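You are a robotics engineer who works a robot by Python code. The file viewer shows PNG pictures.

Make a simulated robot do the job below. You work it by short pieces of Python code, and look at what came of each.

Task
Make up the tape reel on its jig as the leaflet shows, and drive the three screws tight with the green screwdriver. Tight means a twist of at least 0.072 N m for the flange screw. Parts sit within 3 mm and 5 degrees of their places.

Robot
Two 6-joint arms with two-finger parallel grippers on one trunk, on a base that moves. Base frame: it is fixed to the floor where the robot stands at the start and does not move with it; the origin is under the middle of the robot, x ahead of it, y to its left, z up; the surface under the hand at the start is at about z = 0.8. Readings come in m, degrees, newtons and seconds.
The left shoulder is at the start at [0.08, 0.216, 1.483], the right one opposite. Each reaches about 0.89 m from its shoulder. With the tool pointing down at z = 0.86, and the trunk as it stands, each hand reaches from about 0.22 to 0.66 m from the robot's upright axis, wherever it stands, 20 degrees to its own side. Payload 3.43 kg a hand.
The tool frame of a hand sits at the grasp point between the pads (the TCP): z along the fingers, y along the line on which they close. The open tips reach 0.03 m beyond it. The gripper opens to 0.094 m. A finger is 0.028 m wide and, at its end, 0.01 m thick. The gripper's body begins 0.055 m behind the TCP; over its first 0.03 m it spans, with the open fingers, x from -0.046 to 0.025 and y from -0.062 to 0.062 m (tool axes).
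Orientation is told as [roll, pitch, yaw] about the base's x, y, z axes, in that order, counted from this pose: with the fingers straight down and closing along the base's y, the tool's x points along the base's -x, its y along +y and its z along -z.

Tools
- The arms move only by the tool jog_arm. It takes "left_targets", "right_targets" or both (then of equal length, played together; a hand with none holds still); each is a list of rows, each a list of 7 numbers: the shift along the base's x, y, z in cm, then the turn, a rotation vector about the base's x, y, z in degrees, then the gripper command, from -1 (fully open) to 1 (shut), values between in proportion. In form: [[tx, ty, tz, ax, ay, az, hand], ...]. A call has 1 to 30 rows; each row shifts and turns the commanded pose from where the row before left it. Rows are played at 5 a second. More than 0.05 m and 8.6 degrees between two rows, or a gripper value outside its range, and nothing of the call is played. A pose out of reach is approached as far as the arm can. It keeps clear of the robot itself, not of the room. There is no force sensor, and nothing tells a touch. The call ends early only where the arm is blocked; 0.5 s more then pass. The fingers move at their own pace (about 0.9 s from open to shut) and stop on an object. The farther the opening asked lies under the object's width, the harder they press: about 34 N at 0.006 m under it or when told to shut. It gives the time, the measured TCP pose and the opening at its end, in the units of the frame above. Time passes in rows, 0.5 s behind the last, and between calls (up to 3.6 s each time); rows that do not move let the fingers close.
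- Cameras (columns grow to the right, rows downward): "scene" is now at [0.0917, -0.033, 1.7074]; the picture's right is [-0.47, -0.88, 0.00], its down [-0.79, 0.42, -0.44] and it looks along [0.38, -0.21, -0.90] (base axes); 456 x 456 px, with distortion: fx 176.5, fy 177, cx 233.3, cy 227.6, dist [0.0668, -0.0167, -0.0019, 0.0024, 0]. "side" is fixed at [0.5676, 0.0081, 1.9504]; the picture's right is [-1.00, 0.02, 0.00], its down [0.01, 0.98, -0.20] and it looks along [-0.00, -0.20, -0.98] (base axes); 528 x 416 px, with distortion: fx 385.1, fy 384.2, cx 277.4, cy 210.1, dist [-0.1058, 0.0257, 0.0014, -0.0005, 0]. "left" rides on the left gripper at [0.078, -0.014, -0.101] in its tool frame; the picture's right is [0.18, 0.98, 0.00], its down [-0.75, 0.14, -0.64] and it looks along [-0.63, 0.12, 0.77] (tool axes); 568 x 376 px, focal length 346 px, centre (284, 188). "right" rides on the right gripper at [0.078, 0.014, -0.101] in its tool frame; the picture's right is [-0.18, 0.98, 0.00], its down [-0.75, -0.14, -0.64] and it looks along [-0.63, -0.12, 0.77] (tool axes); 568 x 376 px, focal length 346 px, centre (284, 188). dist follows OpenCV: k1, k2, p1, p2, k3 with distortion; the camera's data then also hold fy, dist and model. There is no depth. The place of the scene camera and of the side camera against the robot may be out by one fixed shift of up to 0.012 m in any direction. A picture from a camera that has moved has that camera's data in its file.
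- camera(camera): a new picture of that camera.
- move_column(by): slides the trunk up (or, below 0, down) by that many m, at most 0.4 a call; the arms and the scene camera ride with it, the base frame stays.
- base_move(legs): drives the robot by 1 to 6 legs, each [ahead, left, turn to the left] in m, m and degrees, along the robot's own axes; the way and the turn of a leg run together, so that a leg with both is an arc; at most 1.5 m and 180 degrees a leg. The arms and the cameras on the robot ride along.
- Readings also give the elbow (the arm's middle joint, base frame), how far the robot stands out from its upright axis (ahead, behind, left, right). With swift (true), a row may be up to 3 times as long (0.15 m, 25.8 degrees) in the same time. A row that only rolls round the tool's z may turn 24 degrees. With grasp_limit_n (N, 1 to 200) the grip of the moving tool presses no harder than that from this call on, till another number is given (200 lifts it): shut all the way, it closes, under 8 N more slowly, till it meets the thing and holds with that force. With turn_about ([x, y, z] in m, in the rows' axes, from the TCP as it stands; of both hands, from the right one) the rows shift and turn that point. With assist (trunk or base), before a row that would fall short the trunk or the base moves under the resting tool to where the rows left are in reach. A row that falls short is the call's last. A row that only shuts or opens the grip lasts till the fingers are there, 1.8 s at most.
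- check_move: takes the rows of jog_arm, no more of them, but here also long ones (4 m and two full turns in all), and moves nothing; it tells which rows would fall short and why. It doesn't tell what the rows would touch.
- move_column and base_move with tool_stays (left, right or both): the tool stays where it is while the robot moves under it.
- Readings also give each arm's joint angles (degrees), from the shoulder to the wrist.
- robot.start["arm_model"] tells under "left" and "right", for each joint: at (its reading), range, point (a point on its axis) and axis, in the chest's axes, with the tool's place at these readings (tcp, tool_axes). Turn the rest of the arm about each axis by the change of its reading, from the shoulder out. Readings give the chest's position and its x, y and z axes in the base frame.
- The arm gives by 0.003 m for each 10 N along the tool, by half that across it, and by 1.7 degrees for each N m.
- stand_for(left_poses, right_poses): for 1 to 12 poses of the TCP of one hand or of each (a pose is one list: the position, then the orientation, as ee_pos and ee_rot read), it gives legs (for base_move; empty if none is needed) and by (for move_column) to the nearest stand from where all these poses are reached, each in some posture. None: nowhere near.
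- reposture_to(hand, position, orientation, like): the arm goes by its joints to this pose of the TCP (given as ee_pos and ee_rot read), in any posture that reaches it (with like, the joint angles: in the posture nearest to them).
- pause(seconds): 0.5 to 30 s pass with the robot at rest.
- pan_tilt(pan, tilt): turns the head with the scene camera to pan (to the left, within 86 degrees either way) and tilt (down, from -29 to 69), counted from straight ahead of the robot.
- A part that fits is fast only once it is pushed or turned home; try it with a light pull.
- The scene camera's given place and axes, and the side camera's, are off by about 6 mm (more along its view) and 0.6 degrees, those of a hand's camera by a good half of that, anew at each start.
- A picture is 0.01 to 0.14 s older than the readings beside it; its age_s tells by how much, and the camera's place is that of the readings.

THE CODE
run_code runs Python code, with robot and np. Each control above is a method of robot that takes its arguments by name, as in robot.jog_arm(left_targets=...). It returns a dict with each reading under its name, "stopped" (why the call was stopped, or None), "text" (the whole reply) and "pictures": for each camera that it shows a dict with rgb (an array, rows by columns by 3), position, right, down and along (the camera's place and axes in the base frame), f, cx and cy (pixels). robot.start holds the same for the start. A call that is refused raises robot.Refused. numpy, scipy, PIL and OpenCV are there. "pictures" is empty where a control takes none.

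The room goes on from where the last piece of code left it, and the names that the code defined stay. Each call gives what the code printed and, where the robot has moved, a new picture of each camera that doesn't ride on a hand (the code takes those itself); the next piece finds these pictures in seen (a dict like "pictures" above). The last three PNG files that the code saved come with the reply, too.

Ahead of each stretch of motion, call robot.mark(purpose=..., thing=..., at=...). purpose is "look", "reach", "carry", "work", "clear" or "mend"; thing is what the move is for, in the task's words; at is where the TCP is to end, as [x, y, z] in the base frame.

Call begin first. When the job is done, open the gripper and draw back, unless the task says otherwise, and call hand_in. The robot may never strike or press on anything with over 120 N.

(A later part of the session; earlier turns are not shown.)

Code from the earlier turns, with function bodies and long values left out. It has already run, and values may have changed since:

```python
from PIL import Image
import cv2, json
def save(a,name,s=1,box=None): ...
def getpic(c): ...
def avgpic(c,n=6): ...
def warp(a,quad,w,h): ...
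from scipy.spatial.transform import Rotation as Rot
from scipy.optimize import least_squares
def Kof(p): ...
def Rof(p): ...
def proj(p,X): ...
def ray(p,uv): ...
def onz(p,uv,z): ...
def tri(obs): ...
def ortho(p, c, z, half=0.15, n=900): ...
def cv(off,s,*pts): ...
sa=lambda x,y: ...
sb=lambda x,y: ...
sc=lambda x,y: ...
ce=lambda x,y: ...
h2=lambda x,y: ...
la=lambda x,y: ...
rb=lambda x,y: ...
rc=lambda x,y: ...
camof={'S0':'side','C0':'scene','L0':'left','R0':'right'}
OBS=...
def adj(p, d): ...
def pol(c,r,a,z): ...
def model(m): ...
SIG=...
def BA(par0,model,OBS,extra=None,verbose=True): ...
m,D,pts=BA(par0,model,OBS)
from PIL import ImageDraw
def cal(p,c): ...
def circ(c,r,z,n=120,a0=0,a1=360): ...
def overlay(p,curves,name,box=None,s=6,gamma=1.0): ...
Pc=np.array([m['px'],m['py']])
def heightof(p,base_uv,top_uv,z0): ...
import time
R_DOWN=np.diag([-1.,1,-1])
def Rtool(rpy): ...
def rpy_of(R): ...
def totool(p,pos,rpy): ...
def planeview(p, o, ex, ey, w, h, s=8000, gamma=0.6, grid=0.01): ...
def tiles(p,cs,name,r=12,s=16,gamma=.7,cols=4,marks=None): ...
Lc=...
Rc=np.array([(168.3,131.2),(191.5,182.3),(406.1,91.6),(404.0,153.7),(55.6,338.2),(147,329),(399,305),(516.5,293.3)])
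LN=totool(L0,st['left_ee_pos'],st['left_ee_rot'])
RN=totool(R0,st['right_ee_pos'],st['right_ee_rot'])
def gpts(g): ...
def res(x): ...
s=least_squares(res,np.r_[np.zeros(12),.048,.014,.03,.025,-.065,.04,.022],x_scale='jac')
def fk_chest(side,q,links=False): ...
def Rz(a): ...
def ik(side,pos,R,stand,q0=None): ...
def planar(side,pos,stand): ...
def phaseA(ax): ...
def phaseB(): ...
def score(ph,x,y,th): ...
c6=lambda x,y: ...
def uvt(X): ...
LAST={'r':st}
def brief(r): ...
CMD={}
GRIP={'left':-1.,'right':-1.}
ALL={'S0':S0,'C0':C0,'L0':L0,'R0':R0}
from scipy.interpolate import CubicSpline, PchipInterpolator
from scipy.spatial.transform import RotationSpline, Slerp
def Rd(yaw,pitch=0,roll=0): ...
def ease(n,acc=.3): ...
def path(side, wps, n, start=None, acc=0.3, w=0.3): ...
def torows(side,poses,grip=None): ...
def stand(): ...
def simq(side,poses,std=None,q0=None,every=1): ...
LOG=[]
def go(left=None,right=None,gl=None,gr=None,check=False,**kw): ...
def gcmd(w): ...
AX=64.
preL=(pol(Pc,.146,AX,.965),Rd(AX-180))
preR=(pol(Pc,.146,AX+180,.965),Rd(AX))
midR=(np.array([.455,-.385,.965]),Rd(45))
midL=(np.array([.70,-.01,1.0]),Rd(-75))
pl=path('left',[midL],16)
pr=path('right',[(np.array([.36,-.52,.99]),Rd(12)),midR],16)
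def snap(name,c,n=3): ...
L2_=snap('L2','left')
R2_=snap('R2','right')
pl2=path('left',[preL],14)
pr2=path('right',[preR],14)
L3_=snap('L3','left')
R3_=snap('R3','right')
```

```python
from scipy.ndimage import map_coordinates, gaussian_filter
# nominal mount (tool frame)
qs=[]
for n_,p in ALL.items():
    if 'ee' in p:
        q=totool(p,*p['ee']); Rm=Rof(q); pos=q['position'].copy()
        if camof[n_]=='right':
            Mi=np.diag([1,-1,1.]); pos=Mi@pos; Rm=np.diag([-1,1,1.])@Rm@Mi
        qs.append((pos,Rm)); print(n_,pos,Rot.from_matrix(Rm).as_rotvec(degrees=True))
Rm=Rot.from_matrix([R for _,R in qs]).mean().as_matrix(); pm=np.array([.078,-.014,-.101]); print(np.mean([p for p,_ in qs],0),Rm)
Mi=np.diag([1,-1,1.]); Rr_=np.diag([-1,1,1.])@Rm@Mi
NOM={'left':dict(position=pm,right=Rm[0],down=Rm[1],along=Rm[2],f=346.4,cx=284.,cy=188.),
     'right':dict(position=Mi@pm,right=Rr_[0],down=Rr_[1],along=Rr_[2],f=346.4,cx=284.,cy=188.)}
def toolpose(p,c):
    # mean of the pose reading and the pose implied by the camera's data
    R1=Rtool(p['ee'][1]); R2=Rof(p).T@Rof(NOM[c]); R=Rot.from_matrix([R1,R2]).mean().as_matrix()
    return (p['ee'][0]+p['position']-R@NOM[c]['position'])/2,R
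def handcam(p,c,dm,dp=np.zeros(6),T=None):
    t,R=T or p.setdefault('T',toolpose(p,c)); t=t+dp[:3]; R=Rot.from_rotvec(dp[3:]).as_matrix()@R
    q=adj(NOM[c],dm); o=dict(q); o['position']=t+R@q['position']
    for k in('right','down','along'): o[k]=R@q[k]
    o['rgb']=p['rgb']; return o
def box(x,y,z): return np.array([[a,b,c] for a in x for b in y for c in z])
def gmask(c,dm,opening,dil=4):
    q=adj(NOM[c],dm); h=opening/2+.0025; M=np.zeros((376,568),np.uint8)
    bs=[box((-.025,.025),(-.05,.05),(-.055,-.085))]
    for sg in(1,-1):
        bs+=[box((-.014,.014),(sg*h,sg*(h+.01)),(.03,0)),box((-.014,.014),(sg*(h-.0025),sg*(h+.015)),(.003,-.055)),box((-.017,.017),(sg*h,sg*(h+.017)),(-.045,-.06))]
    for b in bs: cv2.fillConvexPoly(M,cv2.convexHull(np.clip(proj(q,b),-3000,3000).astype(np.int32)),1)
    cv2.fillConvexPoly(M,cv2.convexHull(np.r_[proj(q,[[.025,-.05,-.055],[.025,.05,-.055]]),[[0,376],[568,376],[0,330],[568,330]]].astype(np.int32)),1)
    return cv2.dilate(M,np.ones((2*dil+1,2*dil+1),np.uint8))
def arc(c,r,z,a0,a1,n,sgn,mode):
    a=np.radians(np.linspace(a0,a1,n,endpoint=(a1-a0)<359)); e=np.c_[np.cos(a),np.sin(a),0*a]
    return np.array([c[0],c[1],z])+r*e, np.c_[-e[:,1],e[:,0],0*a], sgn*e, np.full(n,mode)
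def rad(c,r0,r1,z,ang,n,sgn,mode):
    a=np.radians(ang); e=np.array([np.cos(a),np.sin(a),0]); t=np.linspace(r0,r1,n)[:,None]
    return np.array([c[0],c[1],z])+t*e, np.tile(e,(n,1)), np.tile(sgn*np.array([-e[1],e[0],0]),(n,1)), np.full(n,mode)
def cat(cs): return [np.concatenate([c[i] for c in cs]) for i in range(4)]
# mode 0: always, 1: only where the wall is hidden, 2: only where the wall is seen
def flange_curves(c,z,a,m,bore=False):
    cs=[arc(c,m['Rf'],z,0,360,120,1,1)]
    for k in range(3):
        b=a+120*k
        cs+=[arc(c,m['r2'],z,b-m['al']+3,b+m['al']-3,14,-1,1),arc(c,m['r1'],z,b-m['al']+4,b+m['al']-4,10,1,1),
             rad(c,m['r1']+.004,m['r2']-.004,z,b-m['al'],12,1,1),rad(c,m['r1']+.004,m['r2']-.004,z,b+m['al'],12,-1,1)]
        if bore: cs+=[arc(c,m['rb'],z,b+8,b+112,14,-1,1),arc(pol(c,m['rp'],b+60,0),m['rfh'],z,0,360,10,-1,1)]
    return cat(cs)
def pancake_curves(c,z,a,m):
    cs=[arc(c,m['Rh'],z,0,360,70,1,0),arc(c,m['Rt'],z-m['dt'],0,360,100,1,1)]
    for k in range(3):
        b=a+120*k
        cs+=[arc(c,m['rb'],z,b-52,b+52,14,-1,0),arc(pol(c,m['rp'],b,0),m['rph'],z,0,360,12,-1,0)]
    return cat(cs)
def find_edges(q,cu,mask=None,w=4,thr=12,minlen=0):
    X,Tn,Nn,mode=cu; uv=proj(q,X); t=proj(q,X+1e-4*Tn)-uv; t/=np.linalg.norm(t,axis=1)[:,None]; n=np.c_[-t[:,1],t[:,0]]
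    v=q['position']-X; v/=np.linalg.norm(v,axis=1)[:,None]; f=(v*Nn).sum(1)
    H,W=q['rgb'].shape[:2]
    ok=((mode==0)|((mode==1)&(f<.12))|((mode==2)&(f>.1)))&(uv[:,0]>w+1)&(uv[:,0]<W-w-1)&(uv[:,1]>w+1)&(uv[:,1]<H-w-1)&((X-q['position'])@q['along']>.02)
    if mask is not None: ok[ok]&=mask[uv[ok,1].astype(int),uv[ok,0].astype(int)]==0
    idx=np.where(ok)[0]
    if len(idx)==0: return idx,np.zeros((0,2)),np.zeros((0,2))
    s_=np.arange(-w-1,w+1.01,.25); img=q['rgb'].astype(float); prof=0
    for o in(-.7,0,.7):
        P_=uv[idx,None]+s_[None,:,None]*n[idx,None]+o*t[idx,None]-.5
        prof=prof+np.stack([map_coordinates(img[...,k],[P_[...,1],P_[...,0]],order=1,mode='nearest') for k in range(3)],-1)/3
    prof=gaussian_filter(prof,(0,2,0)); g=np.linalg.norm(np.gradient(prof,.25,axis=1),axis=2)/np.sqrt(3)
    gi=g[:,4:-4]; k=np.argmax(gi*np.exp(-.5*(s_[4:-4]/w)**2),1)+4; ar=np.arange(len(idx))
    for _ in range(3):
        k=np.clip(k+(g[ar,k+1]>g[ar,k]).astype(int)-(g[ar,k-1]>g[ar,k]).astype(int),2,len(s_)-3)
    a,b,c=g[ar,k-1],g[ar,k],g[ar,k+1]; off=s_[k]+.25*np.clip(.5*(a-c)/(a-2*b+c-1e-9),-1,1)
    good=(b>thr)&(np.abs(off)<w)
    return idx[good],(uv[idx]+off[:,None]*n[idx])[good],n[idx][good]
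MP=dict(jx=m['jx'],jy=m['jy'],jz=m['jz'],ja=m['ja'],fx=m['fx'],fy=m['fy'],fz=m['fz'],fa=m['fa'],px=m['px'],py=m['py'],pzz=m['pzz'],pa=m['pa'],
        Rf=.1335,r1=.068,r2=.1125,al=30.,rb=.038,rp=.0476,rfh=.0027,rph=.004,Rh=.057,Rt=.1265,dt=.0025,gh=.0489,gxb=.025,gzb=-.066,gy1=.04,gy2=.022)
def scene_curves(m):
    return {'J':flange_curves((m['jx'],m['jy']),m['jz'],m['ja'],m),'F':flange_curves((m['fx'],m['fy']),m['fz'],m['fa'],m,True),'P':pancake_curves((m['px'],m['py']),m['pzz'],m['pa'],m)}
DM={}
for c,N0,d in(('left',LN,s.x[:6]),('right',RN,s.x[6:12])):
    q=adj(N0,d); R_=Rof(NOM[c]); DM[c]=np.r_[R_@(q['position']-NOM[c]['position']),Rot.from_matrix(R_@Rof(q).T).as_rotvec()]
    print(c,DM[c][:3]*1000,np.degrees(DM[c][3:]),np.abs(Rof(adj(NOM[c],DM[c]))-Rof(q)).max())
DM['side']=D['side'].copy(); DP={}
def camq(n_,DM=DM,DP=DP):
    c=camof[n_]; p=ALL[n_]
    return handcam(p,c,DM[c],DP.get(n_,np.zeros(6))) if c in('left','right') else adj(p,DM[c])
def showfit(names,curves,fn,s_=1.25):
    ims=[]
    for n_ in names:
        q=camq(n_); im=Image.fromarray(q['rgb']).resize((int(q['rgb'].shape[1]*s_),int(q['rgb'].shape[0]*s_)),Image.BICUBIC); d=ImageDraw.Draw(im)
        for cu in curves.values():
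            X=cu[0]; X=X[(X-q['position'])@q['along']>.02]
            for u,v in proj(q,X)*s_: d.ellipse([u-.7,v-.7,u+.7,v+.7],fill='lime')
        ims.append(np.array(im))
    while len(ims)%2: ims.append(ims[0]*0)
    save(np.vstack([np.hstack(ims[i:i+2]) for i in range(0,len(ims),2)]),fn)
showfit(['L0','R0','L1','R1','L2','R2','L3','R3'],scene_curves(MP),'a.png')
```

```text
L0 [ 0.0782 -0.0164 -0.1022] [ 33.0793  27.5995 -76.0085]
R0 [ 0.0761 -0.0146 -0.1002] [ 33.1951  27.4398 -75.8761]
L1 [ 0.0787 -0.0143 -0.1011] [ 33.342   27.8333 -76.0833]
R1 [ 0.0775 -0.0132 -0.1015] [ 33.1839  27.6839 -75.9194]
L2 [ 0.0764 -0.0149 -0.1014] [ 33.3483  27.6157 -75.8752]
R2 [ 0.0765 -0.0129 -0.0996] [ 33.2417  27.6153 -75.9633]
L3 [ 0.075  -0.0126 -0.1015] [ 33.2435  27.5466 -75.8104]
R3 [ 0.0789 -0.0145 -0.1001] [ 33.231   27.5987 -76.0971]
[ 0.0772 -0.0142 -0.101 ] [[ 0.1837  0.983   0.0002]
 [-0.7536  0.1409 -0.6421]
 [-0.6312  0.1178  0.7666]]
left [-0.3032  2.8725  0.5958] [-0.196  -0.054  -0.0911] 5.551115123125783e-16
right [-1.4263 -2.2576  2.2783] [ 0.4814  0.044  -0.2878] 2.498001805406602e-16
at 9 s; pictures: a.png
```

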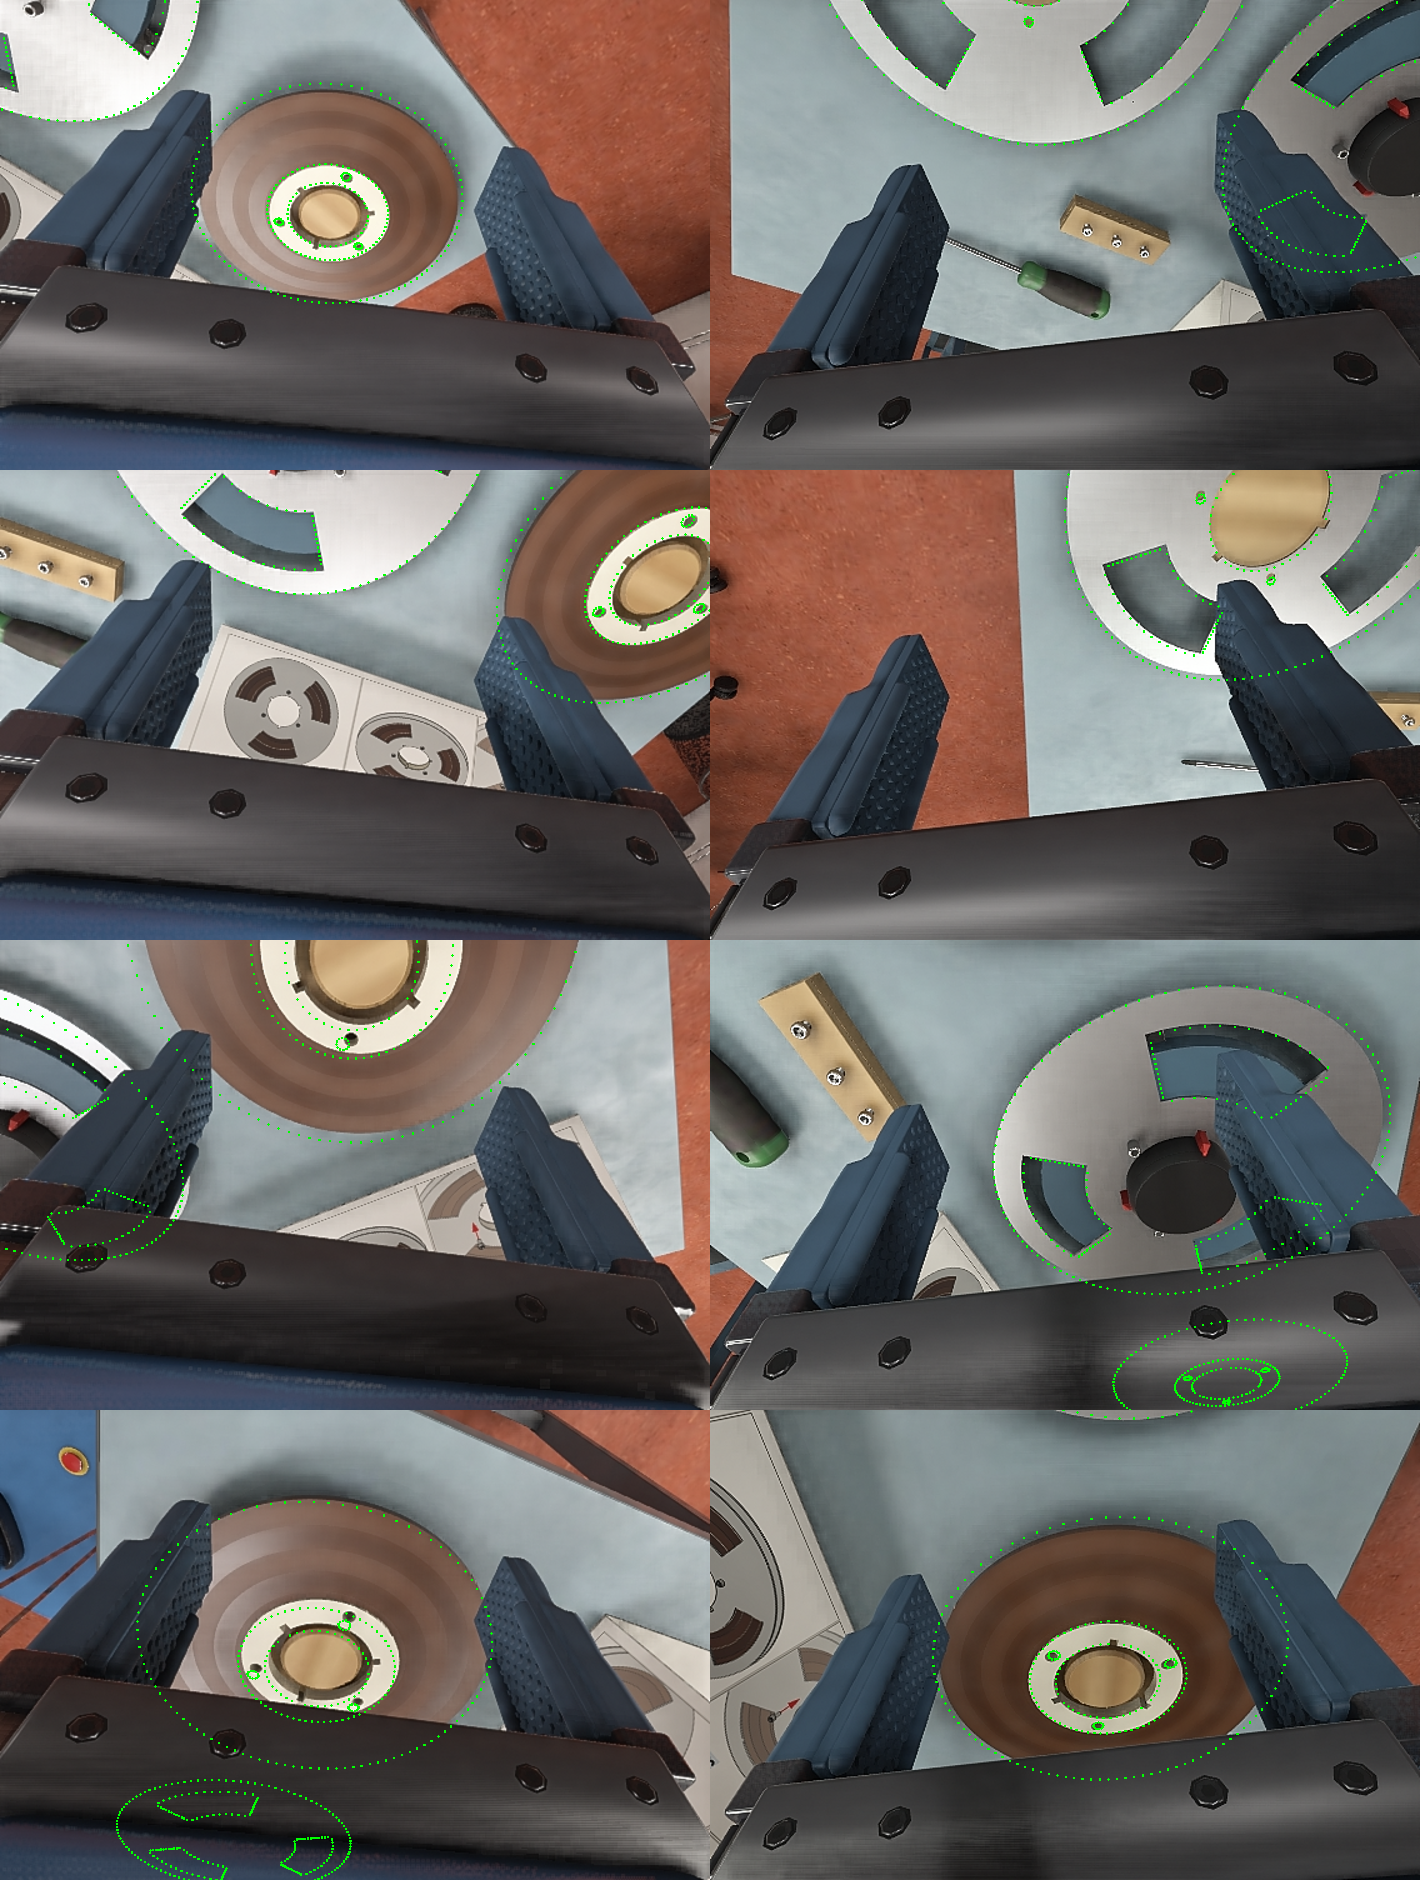

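```python
h25=lambda x,y: np.array([x/2.5,y/2.5])
PTS={k:{n_:uv for n_,uv in o.items() if n_!='C0'} for k,o in OBS.items() if k[0] in 'wfp' and not k.startswith('post')}
PTS['ph1'].update(L2=h25(703,198),L3=h25(714,582),R3=h25(682,494),L1=h25(1201,286))
PTS['ph2'].update(L3=h25(511,516),R3=h25(915,508),L1=h25(1381,103))
PTS['ph3'].update(L3=h25(698,412),R3=h25(773,632))
PTS['w2d']['R2']=h25(870,189);PTS['w2c']['R2']=h25(902,323);PTS['w2a']['R2']=h25(1236,260);PTS['w1a']['R2']=h25(625,432);PTS['w1b']['R2']=h25(754,450);PTS['w1c']['R2']=h25(804,576);PTS['w1d']['R2']=h25(728,631)
PTS['w1a']['L1']=h25(362,89);PTS['w1b']['L1']=h25(445,7);PTS['w1c']['L1']=h25(629,84);PTS['w1d']['L1']=h25(648,202)
PTS['f1']['R1']=h25(981,367);PTS['f3']['R1']=h25(1280,288);PTS['f4']['R1']=h25(1221,214);PTS['fh']['R1']=h25(1121,213)
def ptmodel(m): return model({**m,'pz':0})
HP=['L0','R0','L1','R1','L2','R2','L3','R3']
SEE={'L0':'JP','R0':'JF','L1':'JP','R1':'F','L2':'JP','R2':'J','L3':'P','R3':'JP','S0':'JFP'}
def gfit(MP,DM,DP,HP,SEE,curves_fn,free,use_pts=None,edges=True,w=4,fixcam=False,prior=None,masks={},verbose=True,sp=.0007,sr=.0018,ptfn=None):
    MP=dict(MP); cams=[] if fixcam else ['left','right','side']
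    E=[]
    if edges:
        cu=curves_fn(MP)
        for n_,parts in SEE.items():
            q=camq(n_,DM,DP); c=camof[n_]
            mk=gmask(c,DM[c],ALL[n_].get('open',.094)) if c in('left','right') else None
            if n_ in masks: mk=masks[n_] if mk is None else (mk|masks[n_])
            for k in parts:
                idx,uv,nn=find_edges(q,cu[k],mk,w=w if c!='side' else min(w,2))
                if len(idx): E.append((n_,k,idx,uv,nn))
    x0=np.r_[[MP[k] for k in free],np.ravel([DM[c] for c in cams]),np.ravel([DP.get(n_,np.zeros(6)) for n_ in HP])]; n=len(free); n2=n+6*len(cams)
    def unpack(x):
        m=dict(MP); m.update(zip(free,x[:n])); dm=dict(DM); dm.update({c:x[n+6*i:n+6*i+6] for i,c in enumerate(cams)})
        dp=dict(DP); dp.update({k:x[n2+6*i:n2+6*i+6] for i,k in enumerate(HP)}); return m,dm,dp
    def res(x,show=False):
        m,dm,dp=unpack(x); Q={k:camq(k,dm,dp) for k in set(SEE)|set(HP)}; r=[]
        if edges:
            cu=curves_fn(m)
            for n_,k,idx,uv,nn in E:
                e=((proj(Q[n_],cu[k][0][idx])-uv)*nn).sum(1); r.append(e/(.5 if camof[n_]!='side' else .5))
                if show: print(f'{n_}{k}:{len(e)}/{np.median(np.abs(e))*1.48:.2f}',end='  ')
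        if use_pts:
            pm_=(ptfn or ptmodel)(m)
            for k,o in use_pts.items():
                for n_,uv in o.items():
                    if n_ in Q:
                        e=proj(Q[n_],pm_[k])[0]-uv; r.append(e/.5)
                        if show and np.abs(e).max()>1: print(k,n_,e.round(1),end=' ')
        r=np.concatenate(r); r=np.sign(r)*np.sqrt(2*np.log1p(r*r/2))
        pr=[]
        if not fixcam:
            g=gpts([m['gh'],.014,.03,m['gxb'],m['gzb'],m['gy1'],m['gy2']])
            for c,uvs in(('left',Lc),('right',Rc)):
                pr+=list((proj(adj(NOM[c],dm[c]),g)-uvs).ravel()/.5); pr+=list(dm[c]/[.003,.003,.004,.006,.006,.006])
            pr+=list(dm['side']/SIG['side'])
        for k in HP: pr+=list(dp[k]/([sp]*3+[sr]*3))
        for k,(v,sg) in (prior or {}).items(): pr.append((m[k]-v)/sg)
        return np.r_[r,pr]
    s=least_squares(res,x0,x_scale='jac',max_nfev=15); m,dm,dp=unpack(s.x)
    if verbose:
        res(s.x,True); print(); sd=np.sqrt(np.diag(np.linalg.pinv(s.jac.T@s.jac,rcond=1e-15)))
        print(', '.join(f'{k}={m[k]:.4f}({sd[i]:.4f})' for i,k in enumerate(free)))
        for c in cams: print(c,(dm[c][:3]*1000).round(2),np.degrees(dm[c][3:]).round(2))
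        for k in HP: print(k,(dp[k][:3]*1000).round(2),np.degrees(dp[k][3:]).round(2))
    return m,dm,dp
POSE=['jx','jy','jz','ja','fx','fy','fz','fa','px','py','pzz','pa']; GP=['gh','gxb','gzb','gy1','gy2']
MP['Rt']=.1225
MP,DM,DP=gfit(MP,DM,DP,HP,SEE,scene_curves,POSE+['r1','r2','al','rp']+GP,use_pts=PTS,edges=False)
showfit(HP,scene_curves(MP),'a.png')
```

```text
w1c L0 [-1.9  0.1] 
jx=0.5156(0.0006), jy=-0.2501(0.0004), jz=0.8212(0.0010), ja=-36.4537(0.1187), fx=0.3315(0.0008), fy=-0.4991(0.0006), fz=0.8221(0.0014), fa=43.6771(0.1923), px=0.6999(0.0005), py=-0.0008(0.0005), pzz=0.8315(0.0009), pa=-71.3269(0.2221), r1=0.0683(0.0002), r2=0.1137(0.0002), al=29.8154(0.0740), rp=0.0481(0.0002), gh=0.0482(0.0002), gxb=0.0245(0.0006), gzb=-0.0641(0.0006), gy1=0.0401(0.0005), gy2=0.0220(0.0003)
left [-0.54  1.79  2.66] [-0.44  0.03 -0.11]
right [-1.1  -3.47  4.38] [ 0.13 -0.07 -0.17]
side [-1.25  2.09  3.4 ] [-0.24 -0.25 -0.15]
L0 [-0.31  0.41  0.1 ] [0.01 0.02 0.05]
R0 [ 0.13 -0.13 -0.04] [-0.01 -0.01 -0.05]
L1 [-0.03  0.24 -0.48] [ 0.05  0.01 -0.08]
R1 [ 0.4  -0.48  0.23] [-0.03 -0.04 -0.04]
L2 [-0.08 -0.36  0.13] [-0.02  0.   -0.  ]
R2 [0.11 0.08 0.21] [ 0.02 -0.   -0.05]
L3 [ 0.17  0.04 -0.15] [ 0.01 -0.02  0.01]
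R3 [-0.39  0.19  0.03] [0.02 0.02 0.01]
at 9 s; pictures: a.png
```

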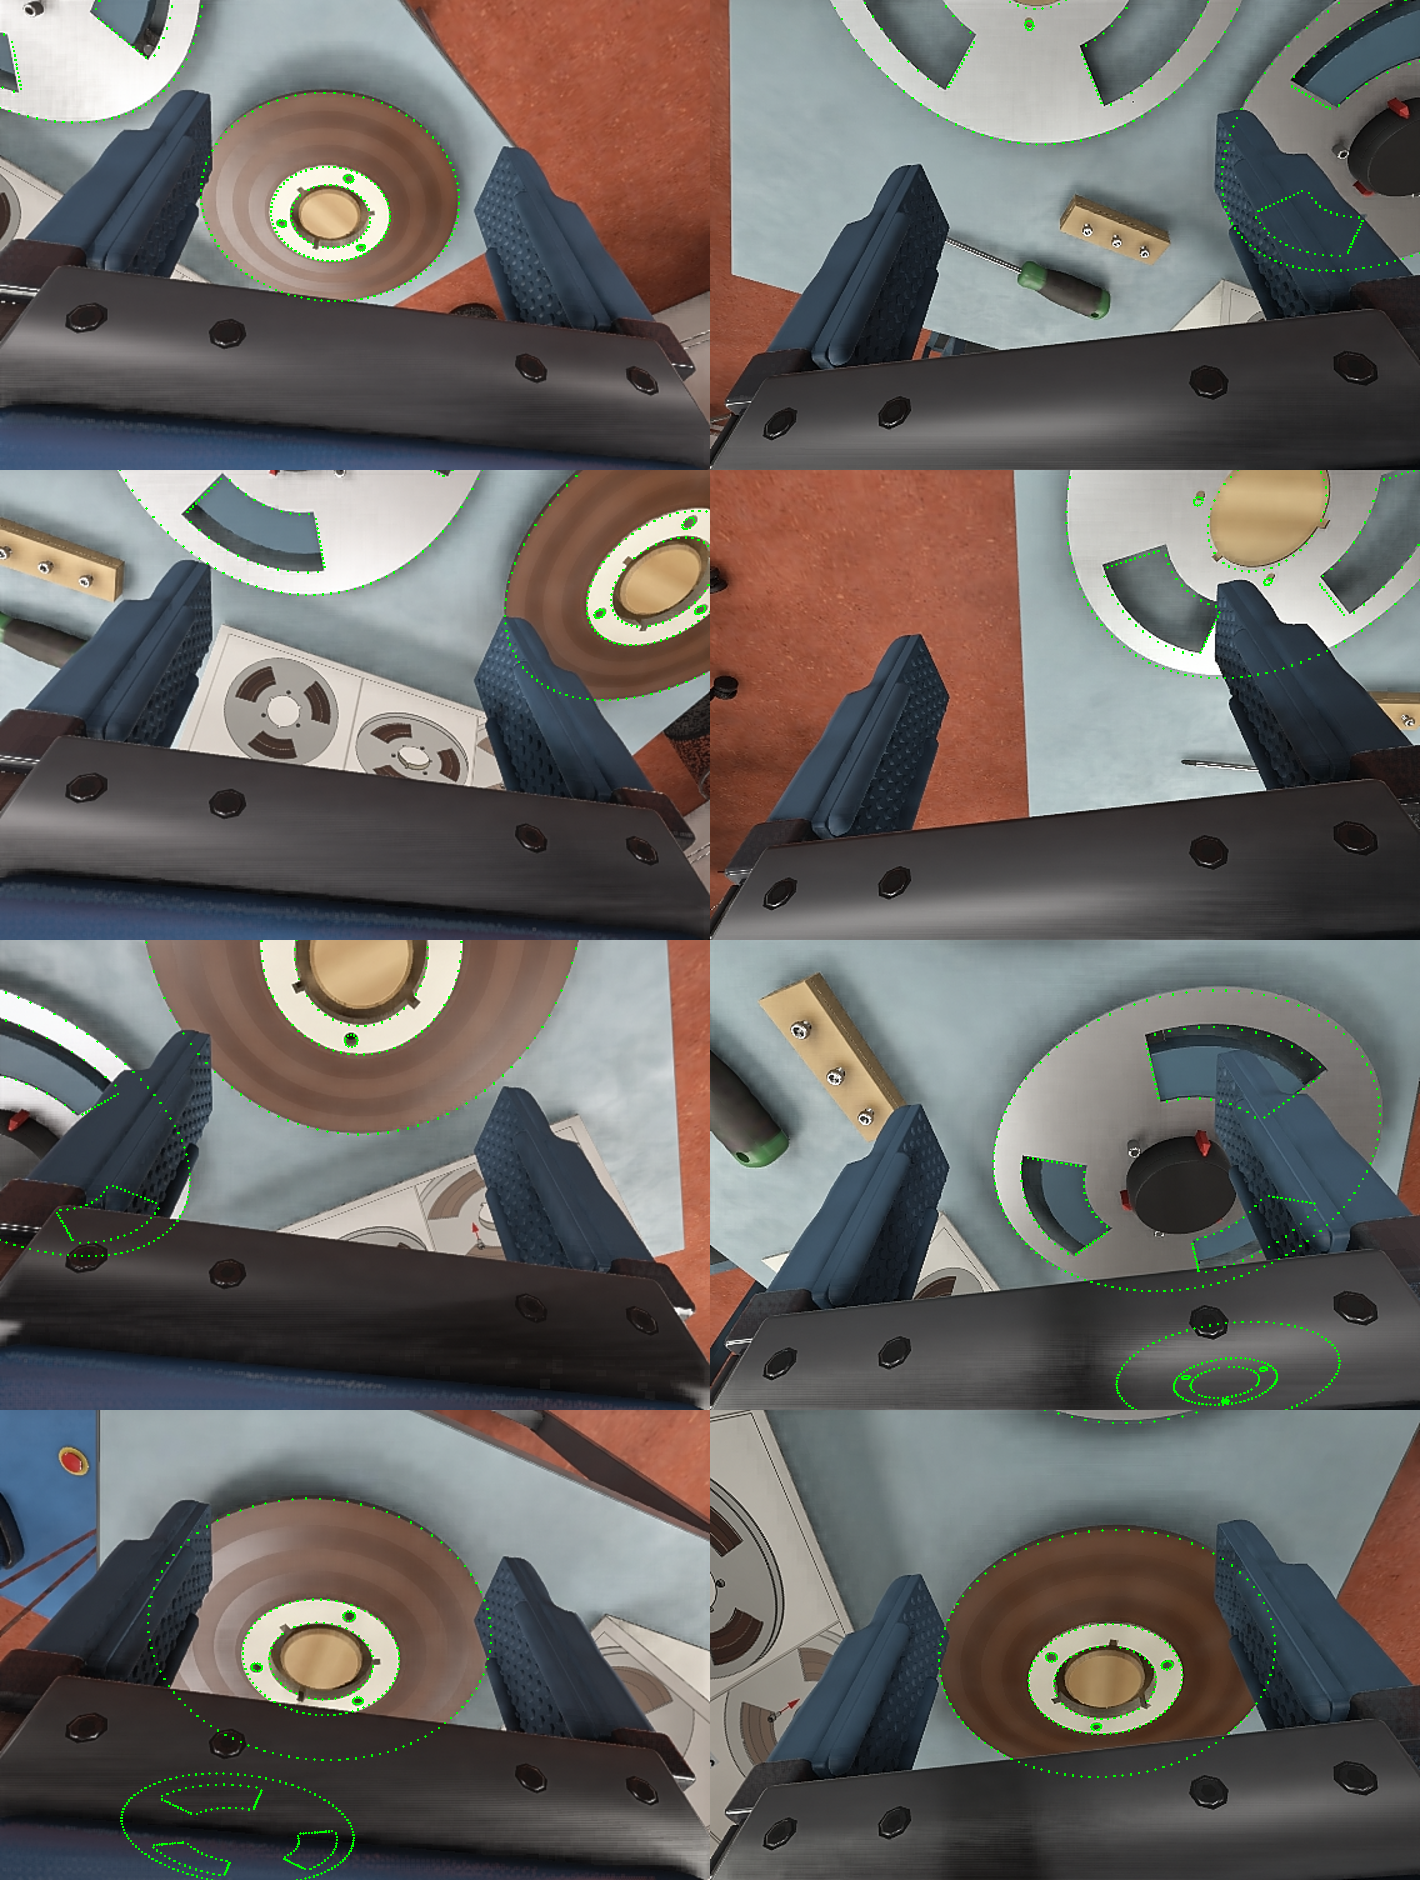

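```python
def camq(n_,dm=None,dp=None):
    dm=DM if dm is None else dm; dp=DP if dp is None else dp
    c=camof[n_]; p=ALL[n_]
    return handcam(p,c,dm[c],dp.get(n_,np.zeros(6))) if c in('left','right') else adj(p,dm[c])
SEE['S1']='FP'; SEE['S2']='J'; SEE['S0']='JP'
SHAPE=['Rf','r1','r2','al','rb','rp','rfh','rph','Rh','Rt','dt']
t0=time.time()
for w,vb in((3,False),(2,True)):
    MP,DM,DP=gfit(MP,DM,DP,HP,SEE,scene_curves,POSE+SHAPE+GP,w=w,verbose=vb)
print(time.time()-t0)
```

```text
L0J:42/0.11  L0P:183/0.13  R0J:20/0.12  R0F:90/0.09  L1J:80/0.10  L1P:127/0.12  R1F:106/0.10  L2J:9/0.08  L2P:112/0.12  R2J:98/0.15  L3P:112/0.12  R3J:8/0.20  R3P:165/0.12  S0J:204/0.09  S0P:246/0.15  S1F:199/0.16  S1P:241/0.14  S2J:204/0.10  
jx=0.5153(0.0004), jy=-0.2501(0.0003), jz=0.8203(0.0006), ja=-36.4884(0.0713), fx=0.3312(0.0005), fy=-0.4990(0.0004), fz=0.8221(0.0007), fa=43.5742(0.0800), px=0.6996(0.0004), py=-0.0008(0.0004), pzz=0.8309(0.0006), pa=-71.4558(0.0928), Rf=0.1335(0.0001), r1=0.0679(0.0001), r2=0.1137(0.0001), al=29.9021(0.0367), rb=0.0379(0.0001), rp=0.0480(0.0001), rfh=0.0029(0.0001), rph=0.0044(0.0000), Rh=0.0572(0.0001), Rt=0.1223(0.0002), dt=0.0028(0.0002), gh=0.0481(0.0002), gxb=0.0244(0.0005), gzb=-0.0642(0.0005), gy1=0.0398(0.0004), gy2=0.0218(0.0002)
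left [-0.4   2.32  3.02] [-0.21 -0.03 -0.05]
right [-1.13 -2.94  4.7 ] [ 0.34 -0.07 -0.16]
side [5.2  3.49 4.47] [-0.17 -0.54 -0.03]
L0 [-0.03  0.66  0.28] [0.05 0.04 0.05]
R0 [ 0.16 -0.25 -0.17] [ 0.   -0.02 -0.09]
L1 [ 0.53  0.63 -0.67] [ 0.    0.07 -0.09]
R1 [ 0.71 -0.9   0.62] [-0.01 -0.07 -0.03]
L2 [-0.26 -0.38 -0.06] [-0.02 -0.   -0.03]
R2 [-0.16  0.13  0.04] [ 0.03  0.03 -0.06]
L3 [-0.1   0.1  -0.21] [ 0.03 -0.01 -0.01]
R3 [-0.8  -0.02  0.21] [ 0.03  0.01 -0.01]
21.793546676635742
at 9 s; pictures: none, as the robot has not moved
```

```python
J=np.array([MP['jx'],MP['jy']]);Pc=np.array([MP['px'],MP['py']]);F=np.array([MP['fx'],MP['fy']])
def cylview(q,c,r,a0,a1,z0,z1,s=20000,gamma=.6,tick=.002,zref=0):
    nu=int(np.radians(a1-a0)*r*s); nv=int((z1-z0)*s)
    A,Z=np.meshgrid(np.radians(np.linspace(a0,a1,nu)),z1-(np.arange(nv)+.5)/s)
    uv=proj(q,np.c_[c[0]+r*np.cos(A.ravel()),c[1]+r*np.sin(A.ravel()),Z.ravel()])-.5
    a=cv2.remap(q['rgb'],uv[:,0].reshape(nv,nu).astype(np.float32),uv[:,1].reshape(nv,nu).astype(np.float32),cv2.INTER_CUBIC)
    a=(255*(a/255.)**gamma).astype(np.uint8)
    for k in range(int(np.ceil((z0-zref)/tick)),int((z1-zref)/tick)+1):
        y=int((z1-zref-k*tick)*s)
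        for x in range(0,nu,200): cv2.line(a,(x,y),(x+14,y),(255,255,0),1)
        cv2.putText(a,'%g'%round(k*tick*1000,1),(18,y+4),0,.4,(255,255,0),1)
    return a
def stackv(ims):
    w=max(i.shape[1] for i in ims); return np.vstack([np.pad(i,((0,6),(0,w-i.shape[1]),(0,0))) for i in ims])
def stackh(ims):
    h=max(i.shape[0] for i in ims); return np.hstack([np.pad(i,((0,h-i.shape[0]),(0,6),(0,0))) for i in ims])
zp=MP['pzz']; zj=MP['jz']
a=cylview(camq('R3'),Pc,MP['Rt'],230,260,zp-.016,zp+.002,zref=zp); b=cylview(camq('L3'),Pc,MP['Rt'],55,85,zp-.016,zp+.002,zref=zp)
c=cylview(camq('R3'),Pc,MP['rb'],20,110,zp-.016,zp+.002,zref=zp); d=cylview(camq('L3'),Pc,MP['rb'],200,290,zp-.016,zp+.002,zref=zp)
save(stackv([a,b,c,d]),'a.png')
q=camq('R2')
a=cylview(q,J,.0375,-175,-75,zj-.003,zj+.027,zref=zj)
b=cylview(q,J,.0425,-175,-135,zj-.003,zj+.027,zref=zj)
c=cylview(q,pol(J,.048,MP['ja']-60,0),.0036,-200,-40,zj-.003,zj+.027,zref=zj)
save(stackv([a,stackh([b,c])]),'b.png')
overlay(q,[circ(J,.0375,zj),circ(J,.0375,zj+.016),circ(J,.034,zj+.022)]+[circ(pol(J,.048,MP['ja']+60+120*k,0),.0036,zj+.009,24) for k in range(3)],'c.png',(320,140,440,250),11,.55)
for nm,o in dict(tc={'R0':h2(35,438),'S0':np.array([277,25.])},blk={'R0':rb(978,122),'R2':np.array([20+610/9,20+47/9])},blktop={'R0':rb(985,195),'R2':np.array([20+500/9,20+119/9])},
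   s1={'R0':rb(1056,368),'R2':np.array([20+457/9,20+484/9]),'R1':np.array([518+1015/24,175+(1150-480)/24])},s2={'R0':rb(1243,440),'R2':np.array([20+714/9,20+823/9]),'L1':np.array([485/14,35+615/14])},s3={'R0':rb(1421,508),'R2':np.array([20+934/9,20+1113/9]),'L1':np.array([940/14,35+770/14])}).items():
    print(nm,*tri([(camq(k),v) for k,v in o.items()]))
```

```text
tc [ 0.5624 -0.8789  0.8005] [array([ 0.7, -0.1]), array([ 0.1, -0.2])]
blk [ 0.5269 -0.5076  0.8028] [array([-0.,  0.]), array([ 0.1, -0. ])]
blktop [ 0.5261 -0.507   0.822 ] [array([-0.1,  0.4]), array([ 0.6, -0.3])]
s1 [ 0.4992 -0.4845  0.8964] [array([13.3,  0.8]), array([ -4.7, -15.3]), array([-7.1,  6. ])]
s2 [ 0.5706 -0.4774  0.8275] [array([0. , 0.1]), array([ 0. , -0.2]), array([ 0., -0.])]
s3 [ 0.5884 -0.4536  0.8272] [array([0. , 0.1]), array([-0.1, -0.1]), array([ 0.1, -0.1])]
at 9 s; pictures: a.png, b.png, c.png
```

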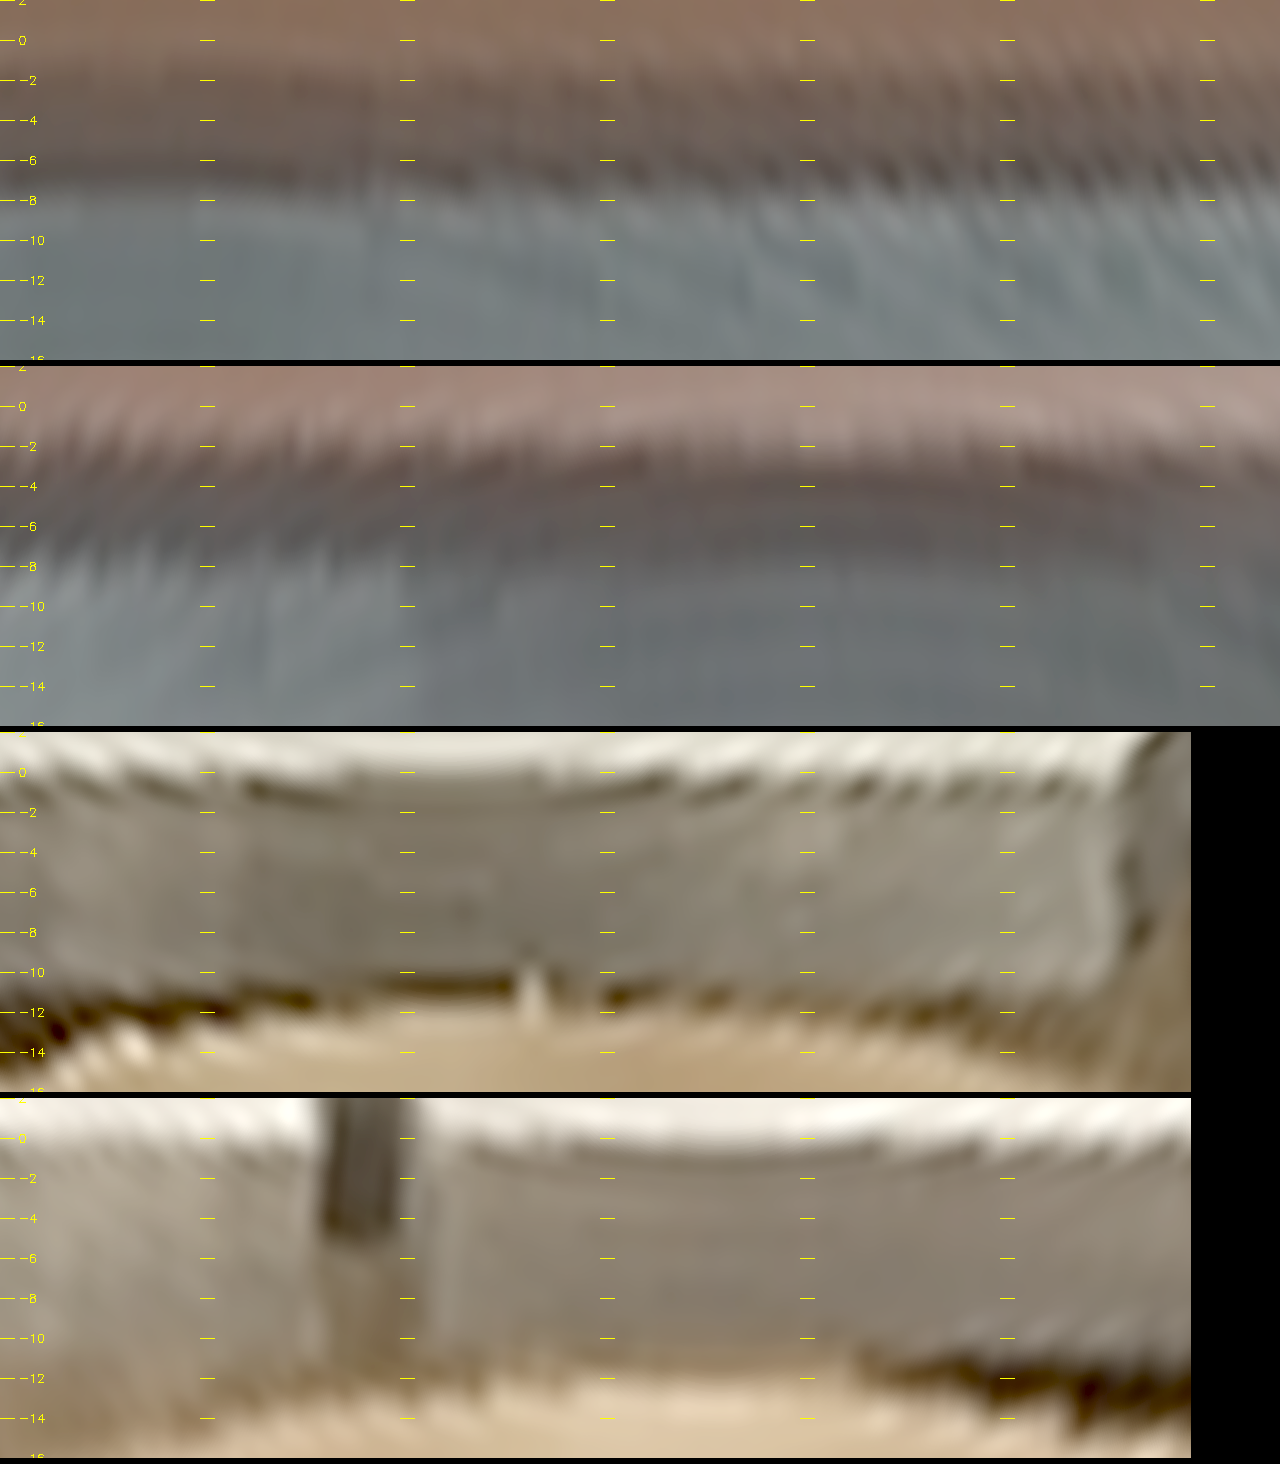

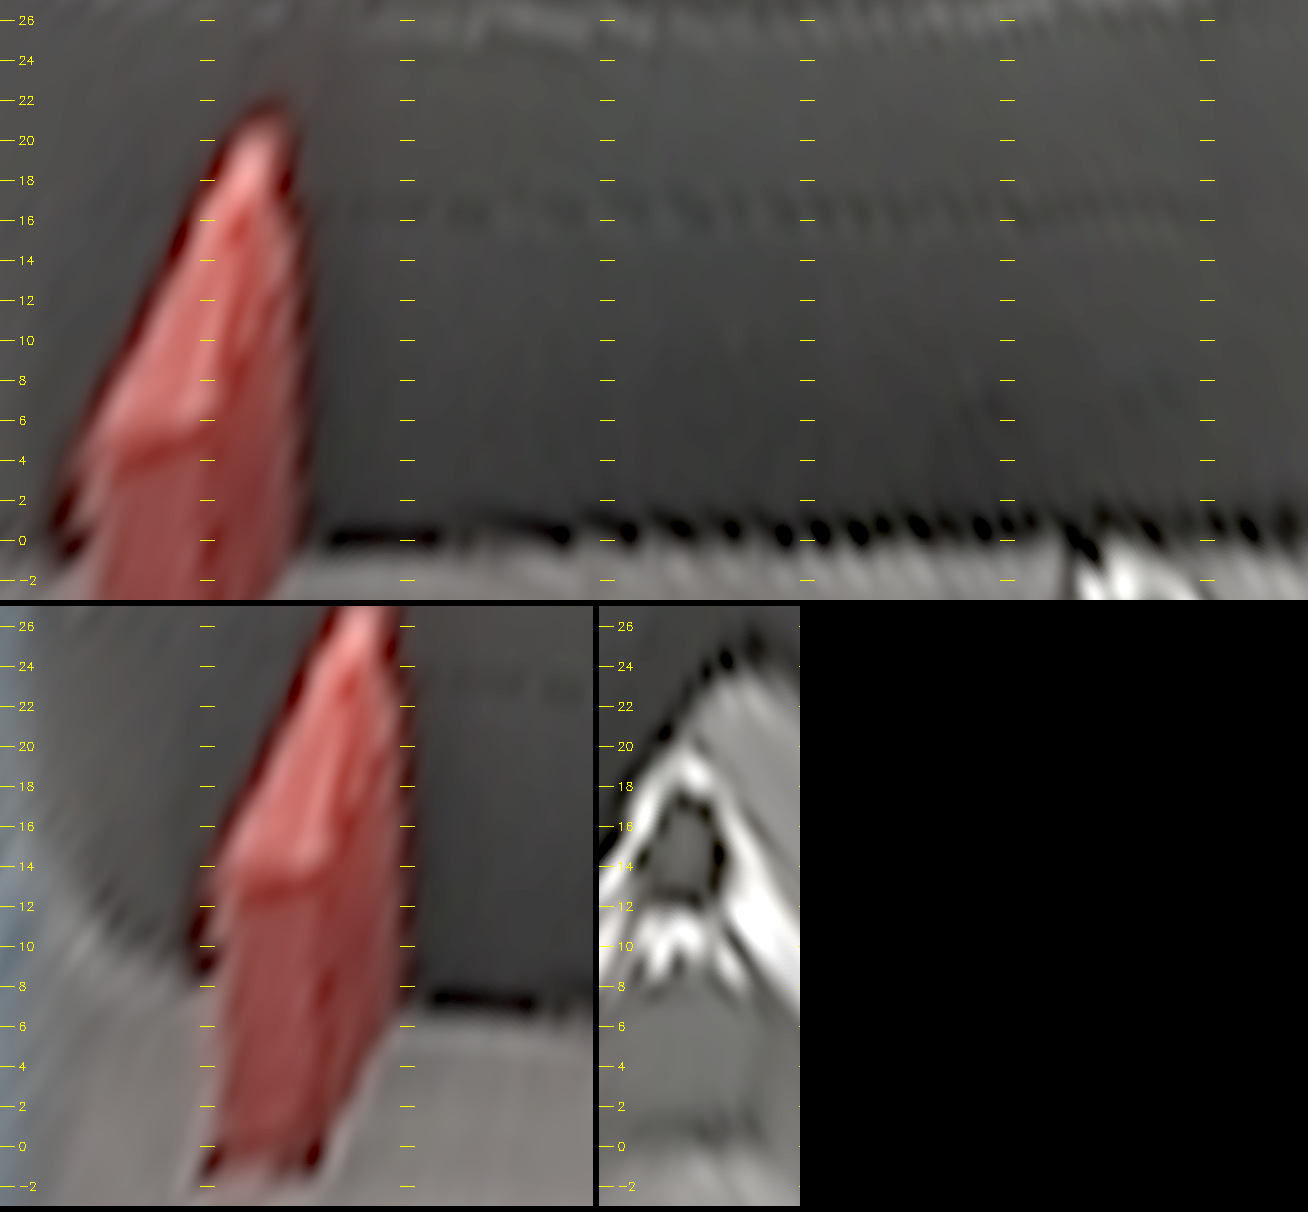

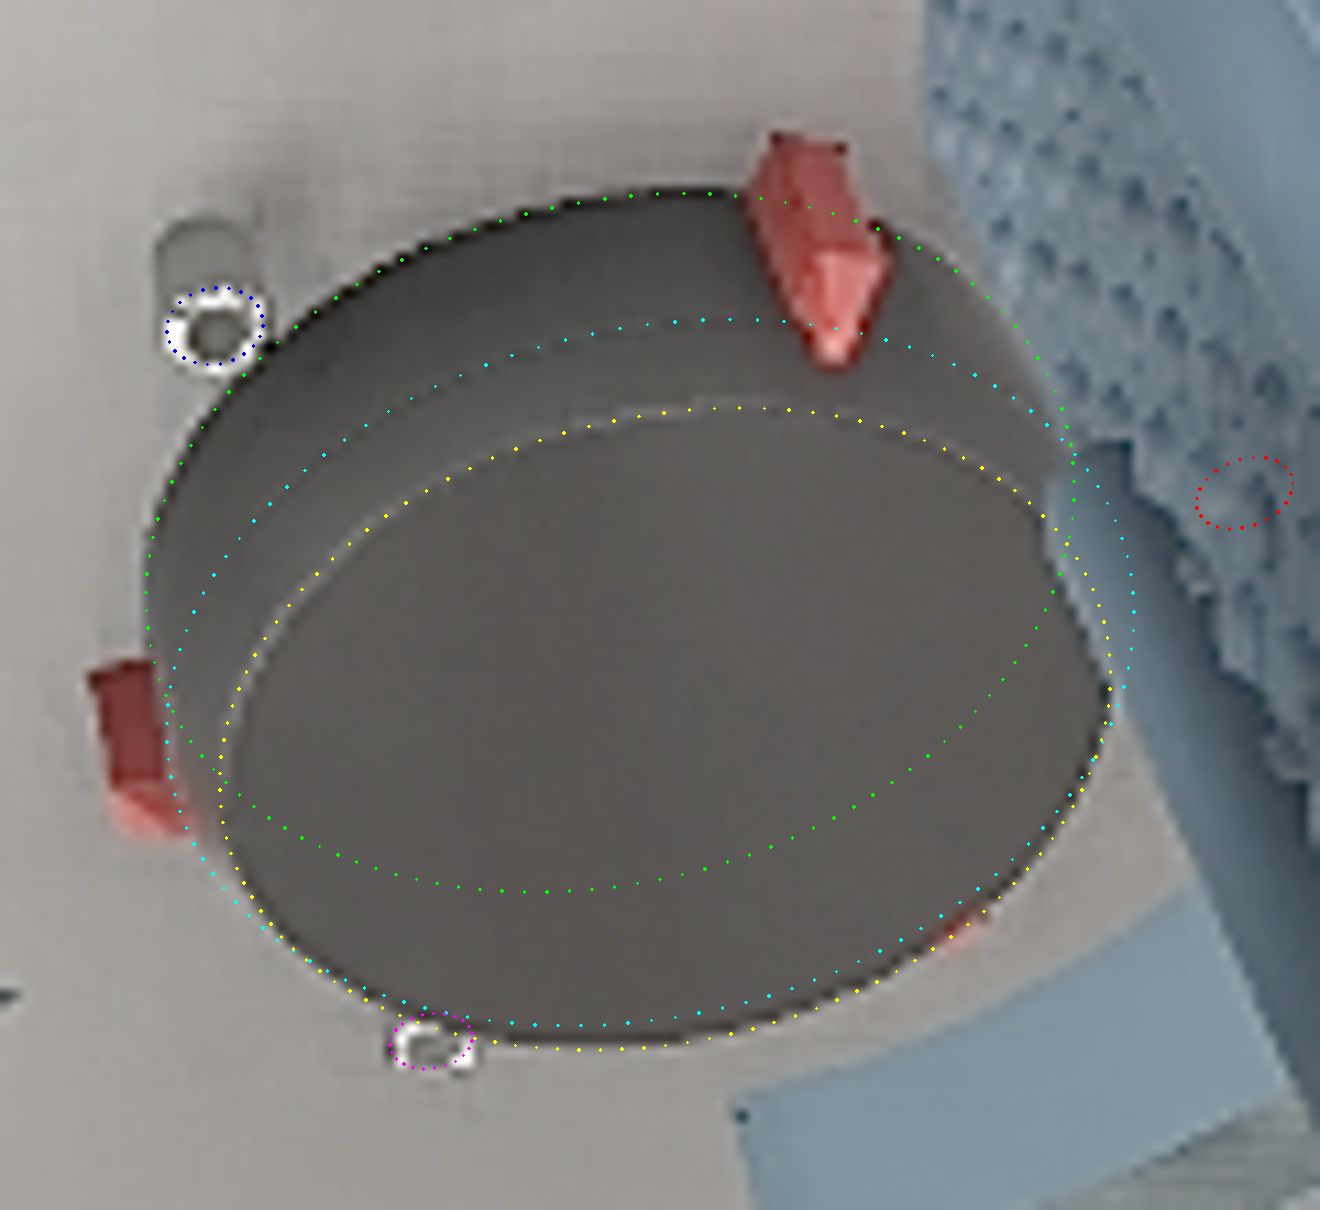

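```python
def truepose(n_):
    t,R=ALL[n_].setdefault('T',toolpose(ALL[n_],camof[n_])); d=DP.get(n_,np.zeros(6)); return t+d[:3],Rot.from_rotvec(d[3:]).as_matrix()@R
def off(n_):
    t,R=truepose(n_); c=ALL[n_]['cmd']; return (t-c[0])*1000,np.degrees(Rot.from_matrix(R@c[1].T).as_rotvec())
for n_ in('L2','L3','R2','R3'): print(n_,*off(n_))
def two(c,ax,r,z): return (pol(c,r,ax,z),Rd(ax-180)),(pol(c,r,ax+180,z),Rd(ax))
DA=(MP['ja']+60)-(MP['pa']+120); print('turn',DA)
sd_=stand()
for zc in(1.40,1.42):
    for nm,(a,b) in dict(pick=two(Pc,AX,.123,.849),up=two(Pc,AX,.123,.885),over=two(J,AX+DA,.123,.885),place=two(J,AX+DA,.123,.852),out=two(J,AX+DA,.14,.91)).items():
        print(zc,nm,simq('left',[a],sd_[:3]+(zc,))[0].round(1),simq('right',[b],sd_[:3]+(zc,))[0].round(1))
```

```text
L2 [ 1.4865 -1.6525 -0.827 ] [-0.0069  0.1806  0.2064]
L3 [ 1.3933 -0.7668 -2.1723] [ 0.0394 -0.0146 -0.2285]
R2 [ 2.6687 -1.0202 -0.6494] [-0.1189 -0.2589 -0.0551]
R3 [ 0.8662 -2.5403 -0.3283] [ 0.0934 -0.0478 -0.0483]
turn -25.032607977727174
1.4 pick [  18.1   22.9    0.    69.    -0.   -91.9 -109.7    0.    23.1] [-36.2  41.9   0.   36.2   0.  -78.2 -52.2   0.   34.2]
1.4 up [  18.1   22.7    0.    75.7   -0.   -98.4 -109.7    0.    16.6] [-36.2  39.2   0.   48.    0.  -87.2 -52.2   0.   27.8]
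1.4 over [-19.7  21.1   0.   78.1   0.  -99.3 -97.    0.   15.7] [  -7.9   -0.5    0.   106.6    0.  -106.1  -55.4    0.     8.9]
1.4 place [-19.7  21.2   0.   72.1   0.  -93.3 -97.    0.   21.7] [  -7.9   -1.1    0.   101.3    0.  -100.2  -55.4    0.    14.8]
1.4 out [ -17.7   21.9    0.    81.5    0.  -103.4  -98.9    0.    11.6] [  -5.6   -1.1    0.   111.9    0.  -110.7  -57.8    0.     4.3]
1.42 pick [  18.1   23.3    0.    64.7   -0.   -88.  -109.7    0.    27. ] [-36.2  45.8   0.   24.9   0.  -70.7 -52.2   0.   22.9]
1.42 up [  18.1   22.7    0.    72.1   -0.   -94.8 -109.7    0.    20.2] [-36.2  40.4   0.   42.1   0.  -82.5 -52.2   0.   32.5]
1.42 over [-19.7  21.1   0.   74.6   0.  -95.7 -97.    0.   19.3] [  -7.9   -0.9    0.   103.4    0.  -102.5  -55.4    0.    12.5]
1.42 place [-19.7  21.5   0.   68.    0.  -89.5 -97.    0.   25.5] [ -7.9  -1.2   0.   97.8   0.  -96.6 -55.4   0.   18.4]
1.42 out [-17.7  21.6   0.   78.3   0.  -99.9 -98.9   0.   15.1] [  -5.6   -1.8    0.   108.9    0.  -107.1  -57.8    0.     7.9]
at 9 s; pictures: none, as the robot has not moved
```

```python
def column(by,**kw):
    r=robot.move_column(by=by,**kw); ts=kw.get('tool_stays')
    for s_ in CMD:
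        if ts not in(s_,'both'): CMD[s_]=(CMD[s_][0]+[0,0,by],CMD[s_][1])
    LAST['r']=r; brief(r); return r
def recentre(side,n_):
    o,_=off(n_); CMD[side]=(CMD[side][0]+o/1000,CMD[side][1])
recentre('left','L3'); recentre('right','R3')
gl,gr=two(Pc,AX,.1335,.8495)
robot.mark(purpose='reach',thing='tape pancake',at=[float(v) for v in gr[0]])
r=column(-0.085)
r=go(path('left',[gl],6),path('right',[gr],6))
L4_=snap('L4','left'); R4_=snap('R4','right')
save(L4_['rgb'],'a.png',2.5); save(R4_['rgb'],'b.png',2.5)
```

```text
t 10.3 stopped None
  left [0.7623, 0.1265, 0.8794] [0.0, 0.1, -116.1] open 0.0942 [20.2, 23.8, 0.0, 73.4, -0.1, -97.2, -111.9]  read-cmd mm [1.3 0.2 1.6] deg [ 0.09 -0.04 -0.1 ]
  right [0.6325, -0.1368, 0.8794] [0.1, -0.1, 64.0] open 0.094 [-33.9, 34.8, 0.0, 55.4, 0.1, -90.1, -54.4]  read-cmd mm [ 0.   1.1 -0.3] deg [0.13 0.05 0.  ]
  base [0.1011, 0.0029, -24.4] chest [0.1012, 0.0001, 1.3973]
t 12.0 stopped None
  left [0.7589, 0.1187, 0.8499] [-0.1, 0.0, -116.1] open 0.0942 [19.3, 23.6, 0.0, 68.5, -0.1, -92.2, -111.0]  read-cmd mm [ 0.8 -0.5  0.4] deg [ 0.04  0.09 -0.1 ]
  right [0.6417, -0.1194, 0.8491] [0.1, -0.1, 64.0] open 0.094 [-35.4, 39.4, 0.0, 41.6, 0.1, -80.9, -52.9]  read-cmd mm [ 0.7  1.4 -0.4] deg [0.13 0.05 0.  ]
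  base [0.1011, 0.0029, -24.4] chest [0.1014, 0.0001, 1.3973]
at 12 s; pictures: scene, side, a.png, b.png
```

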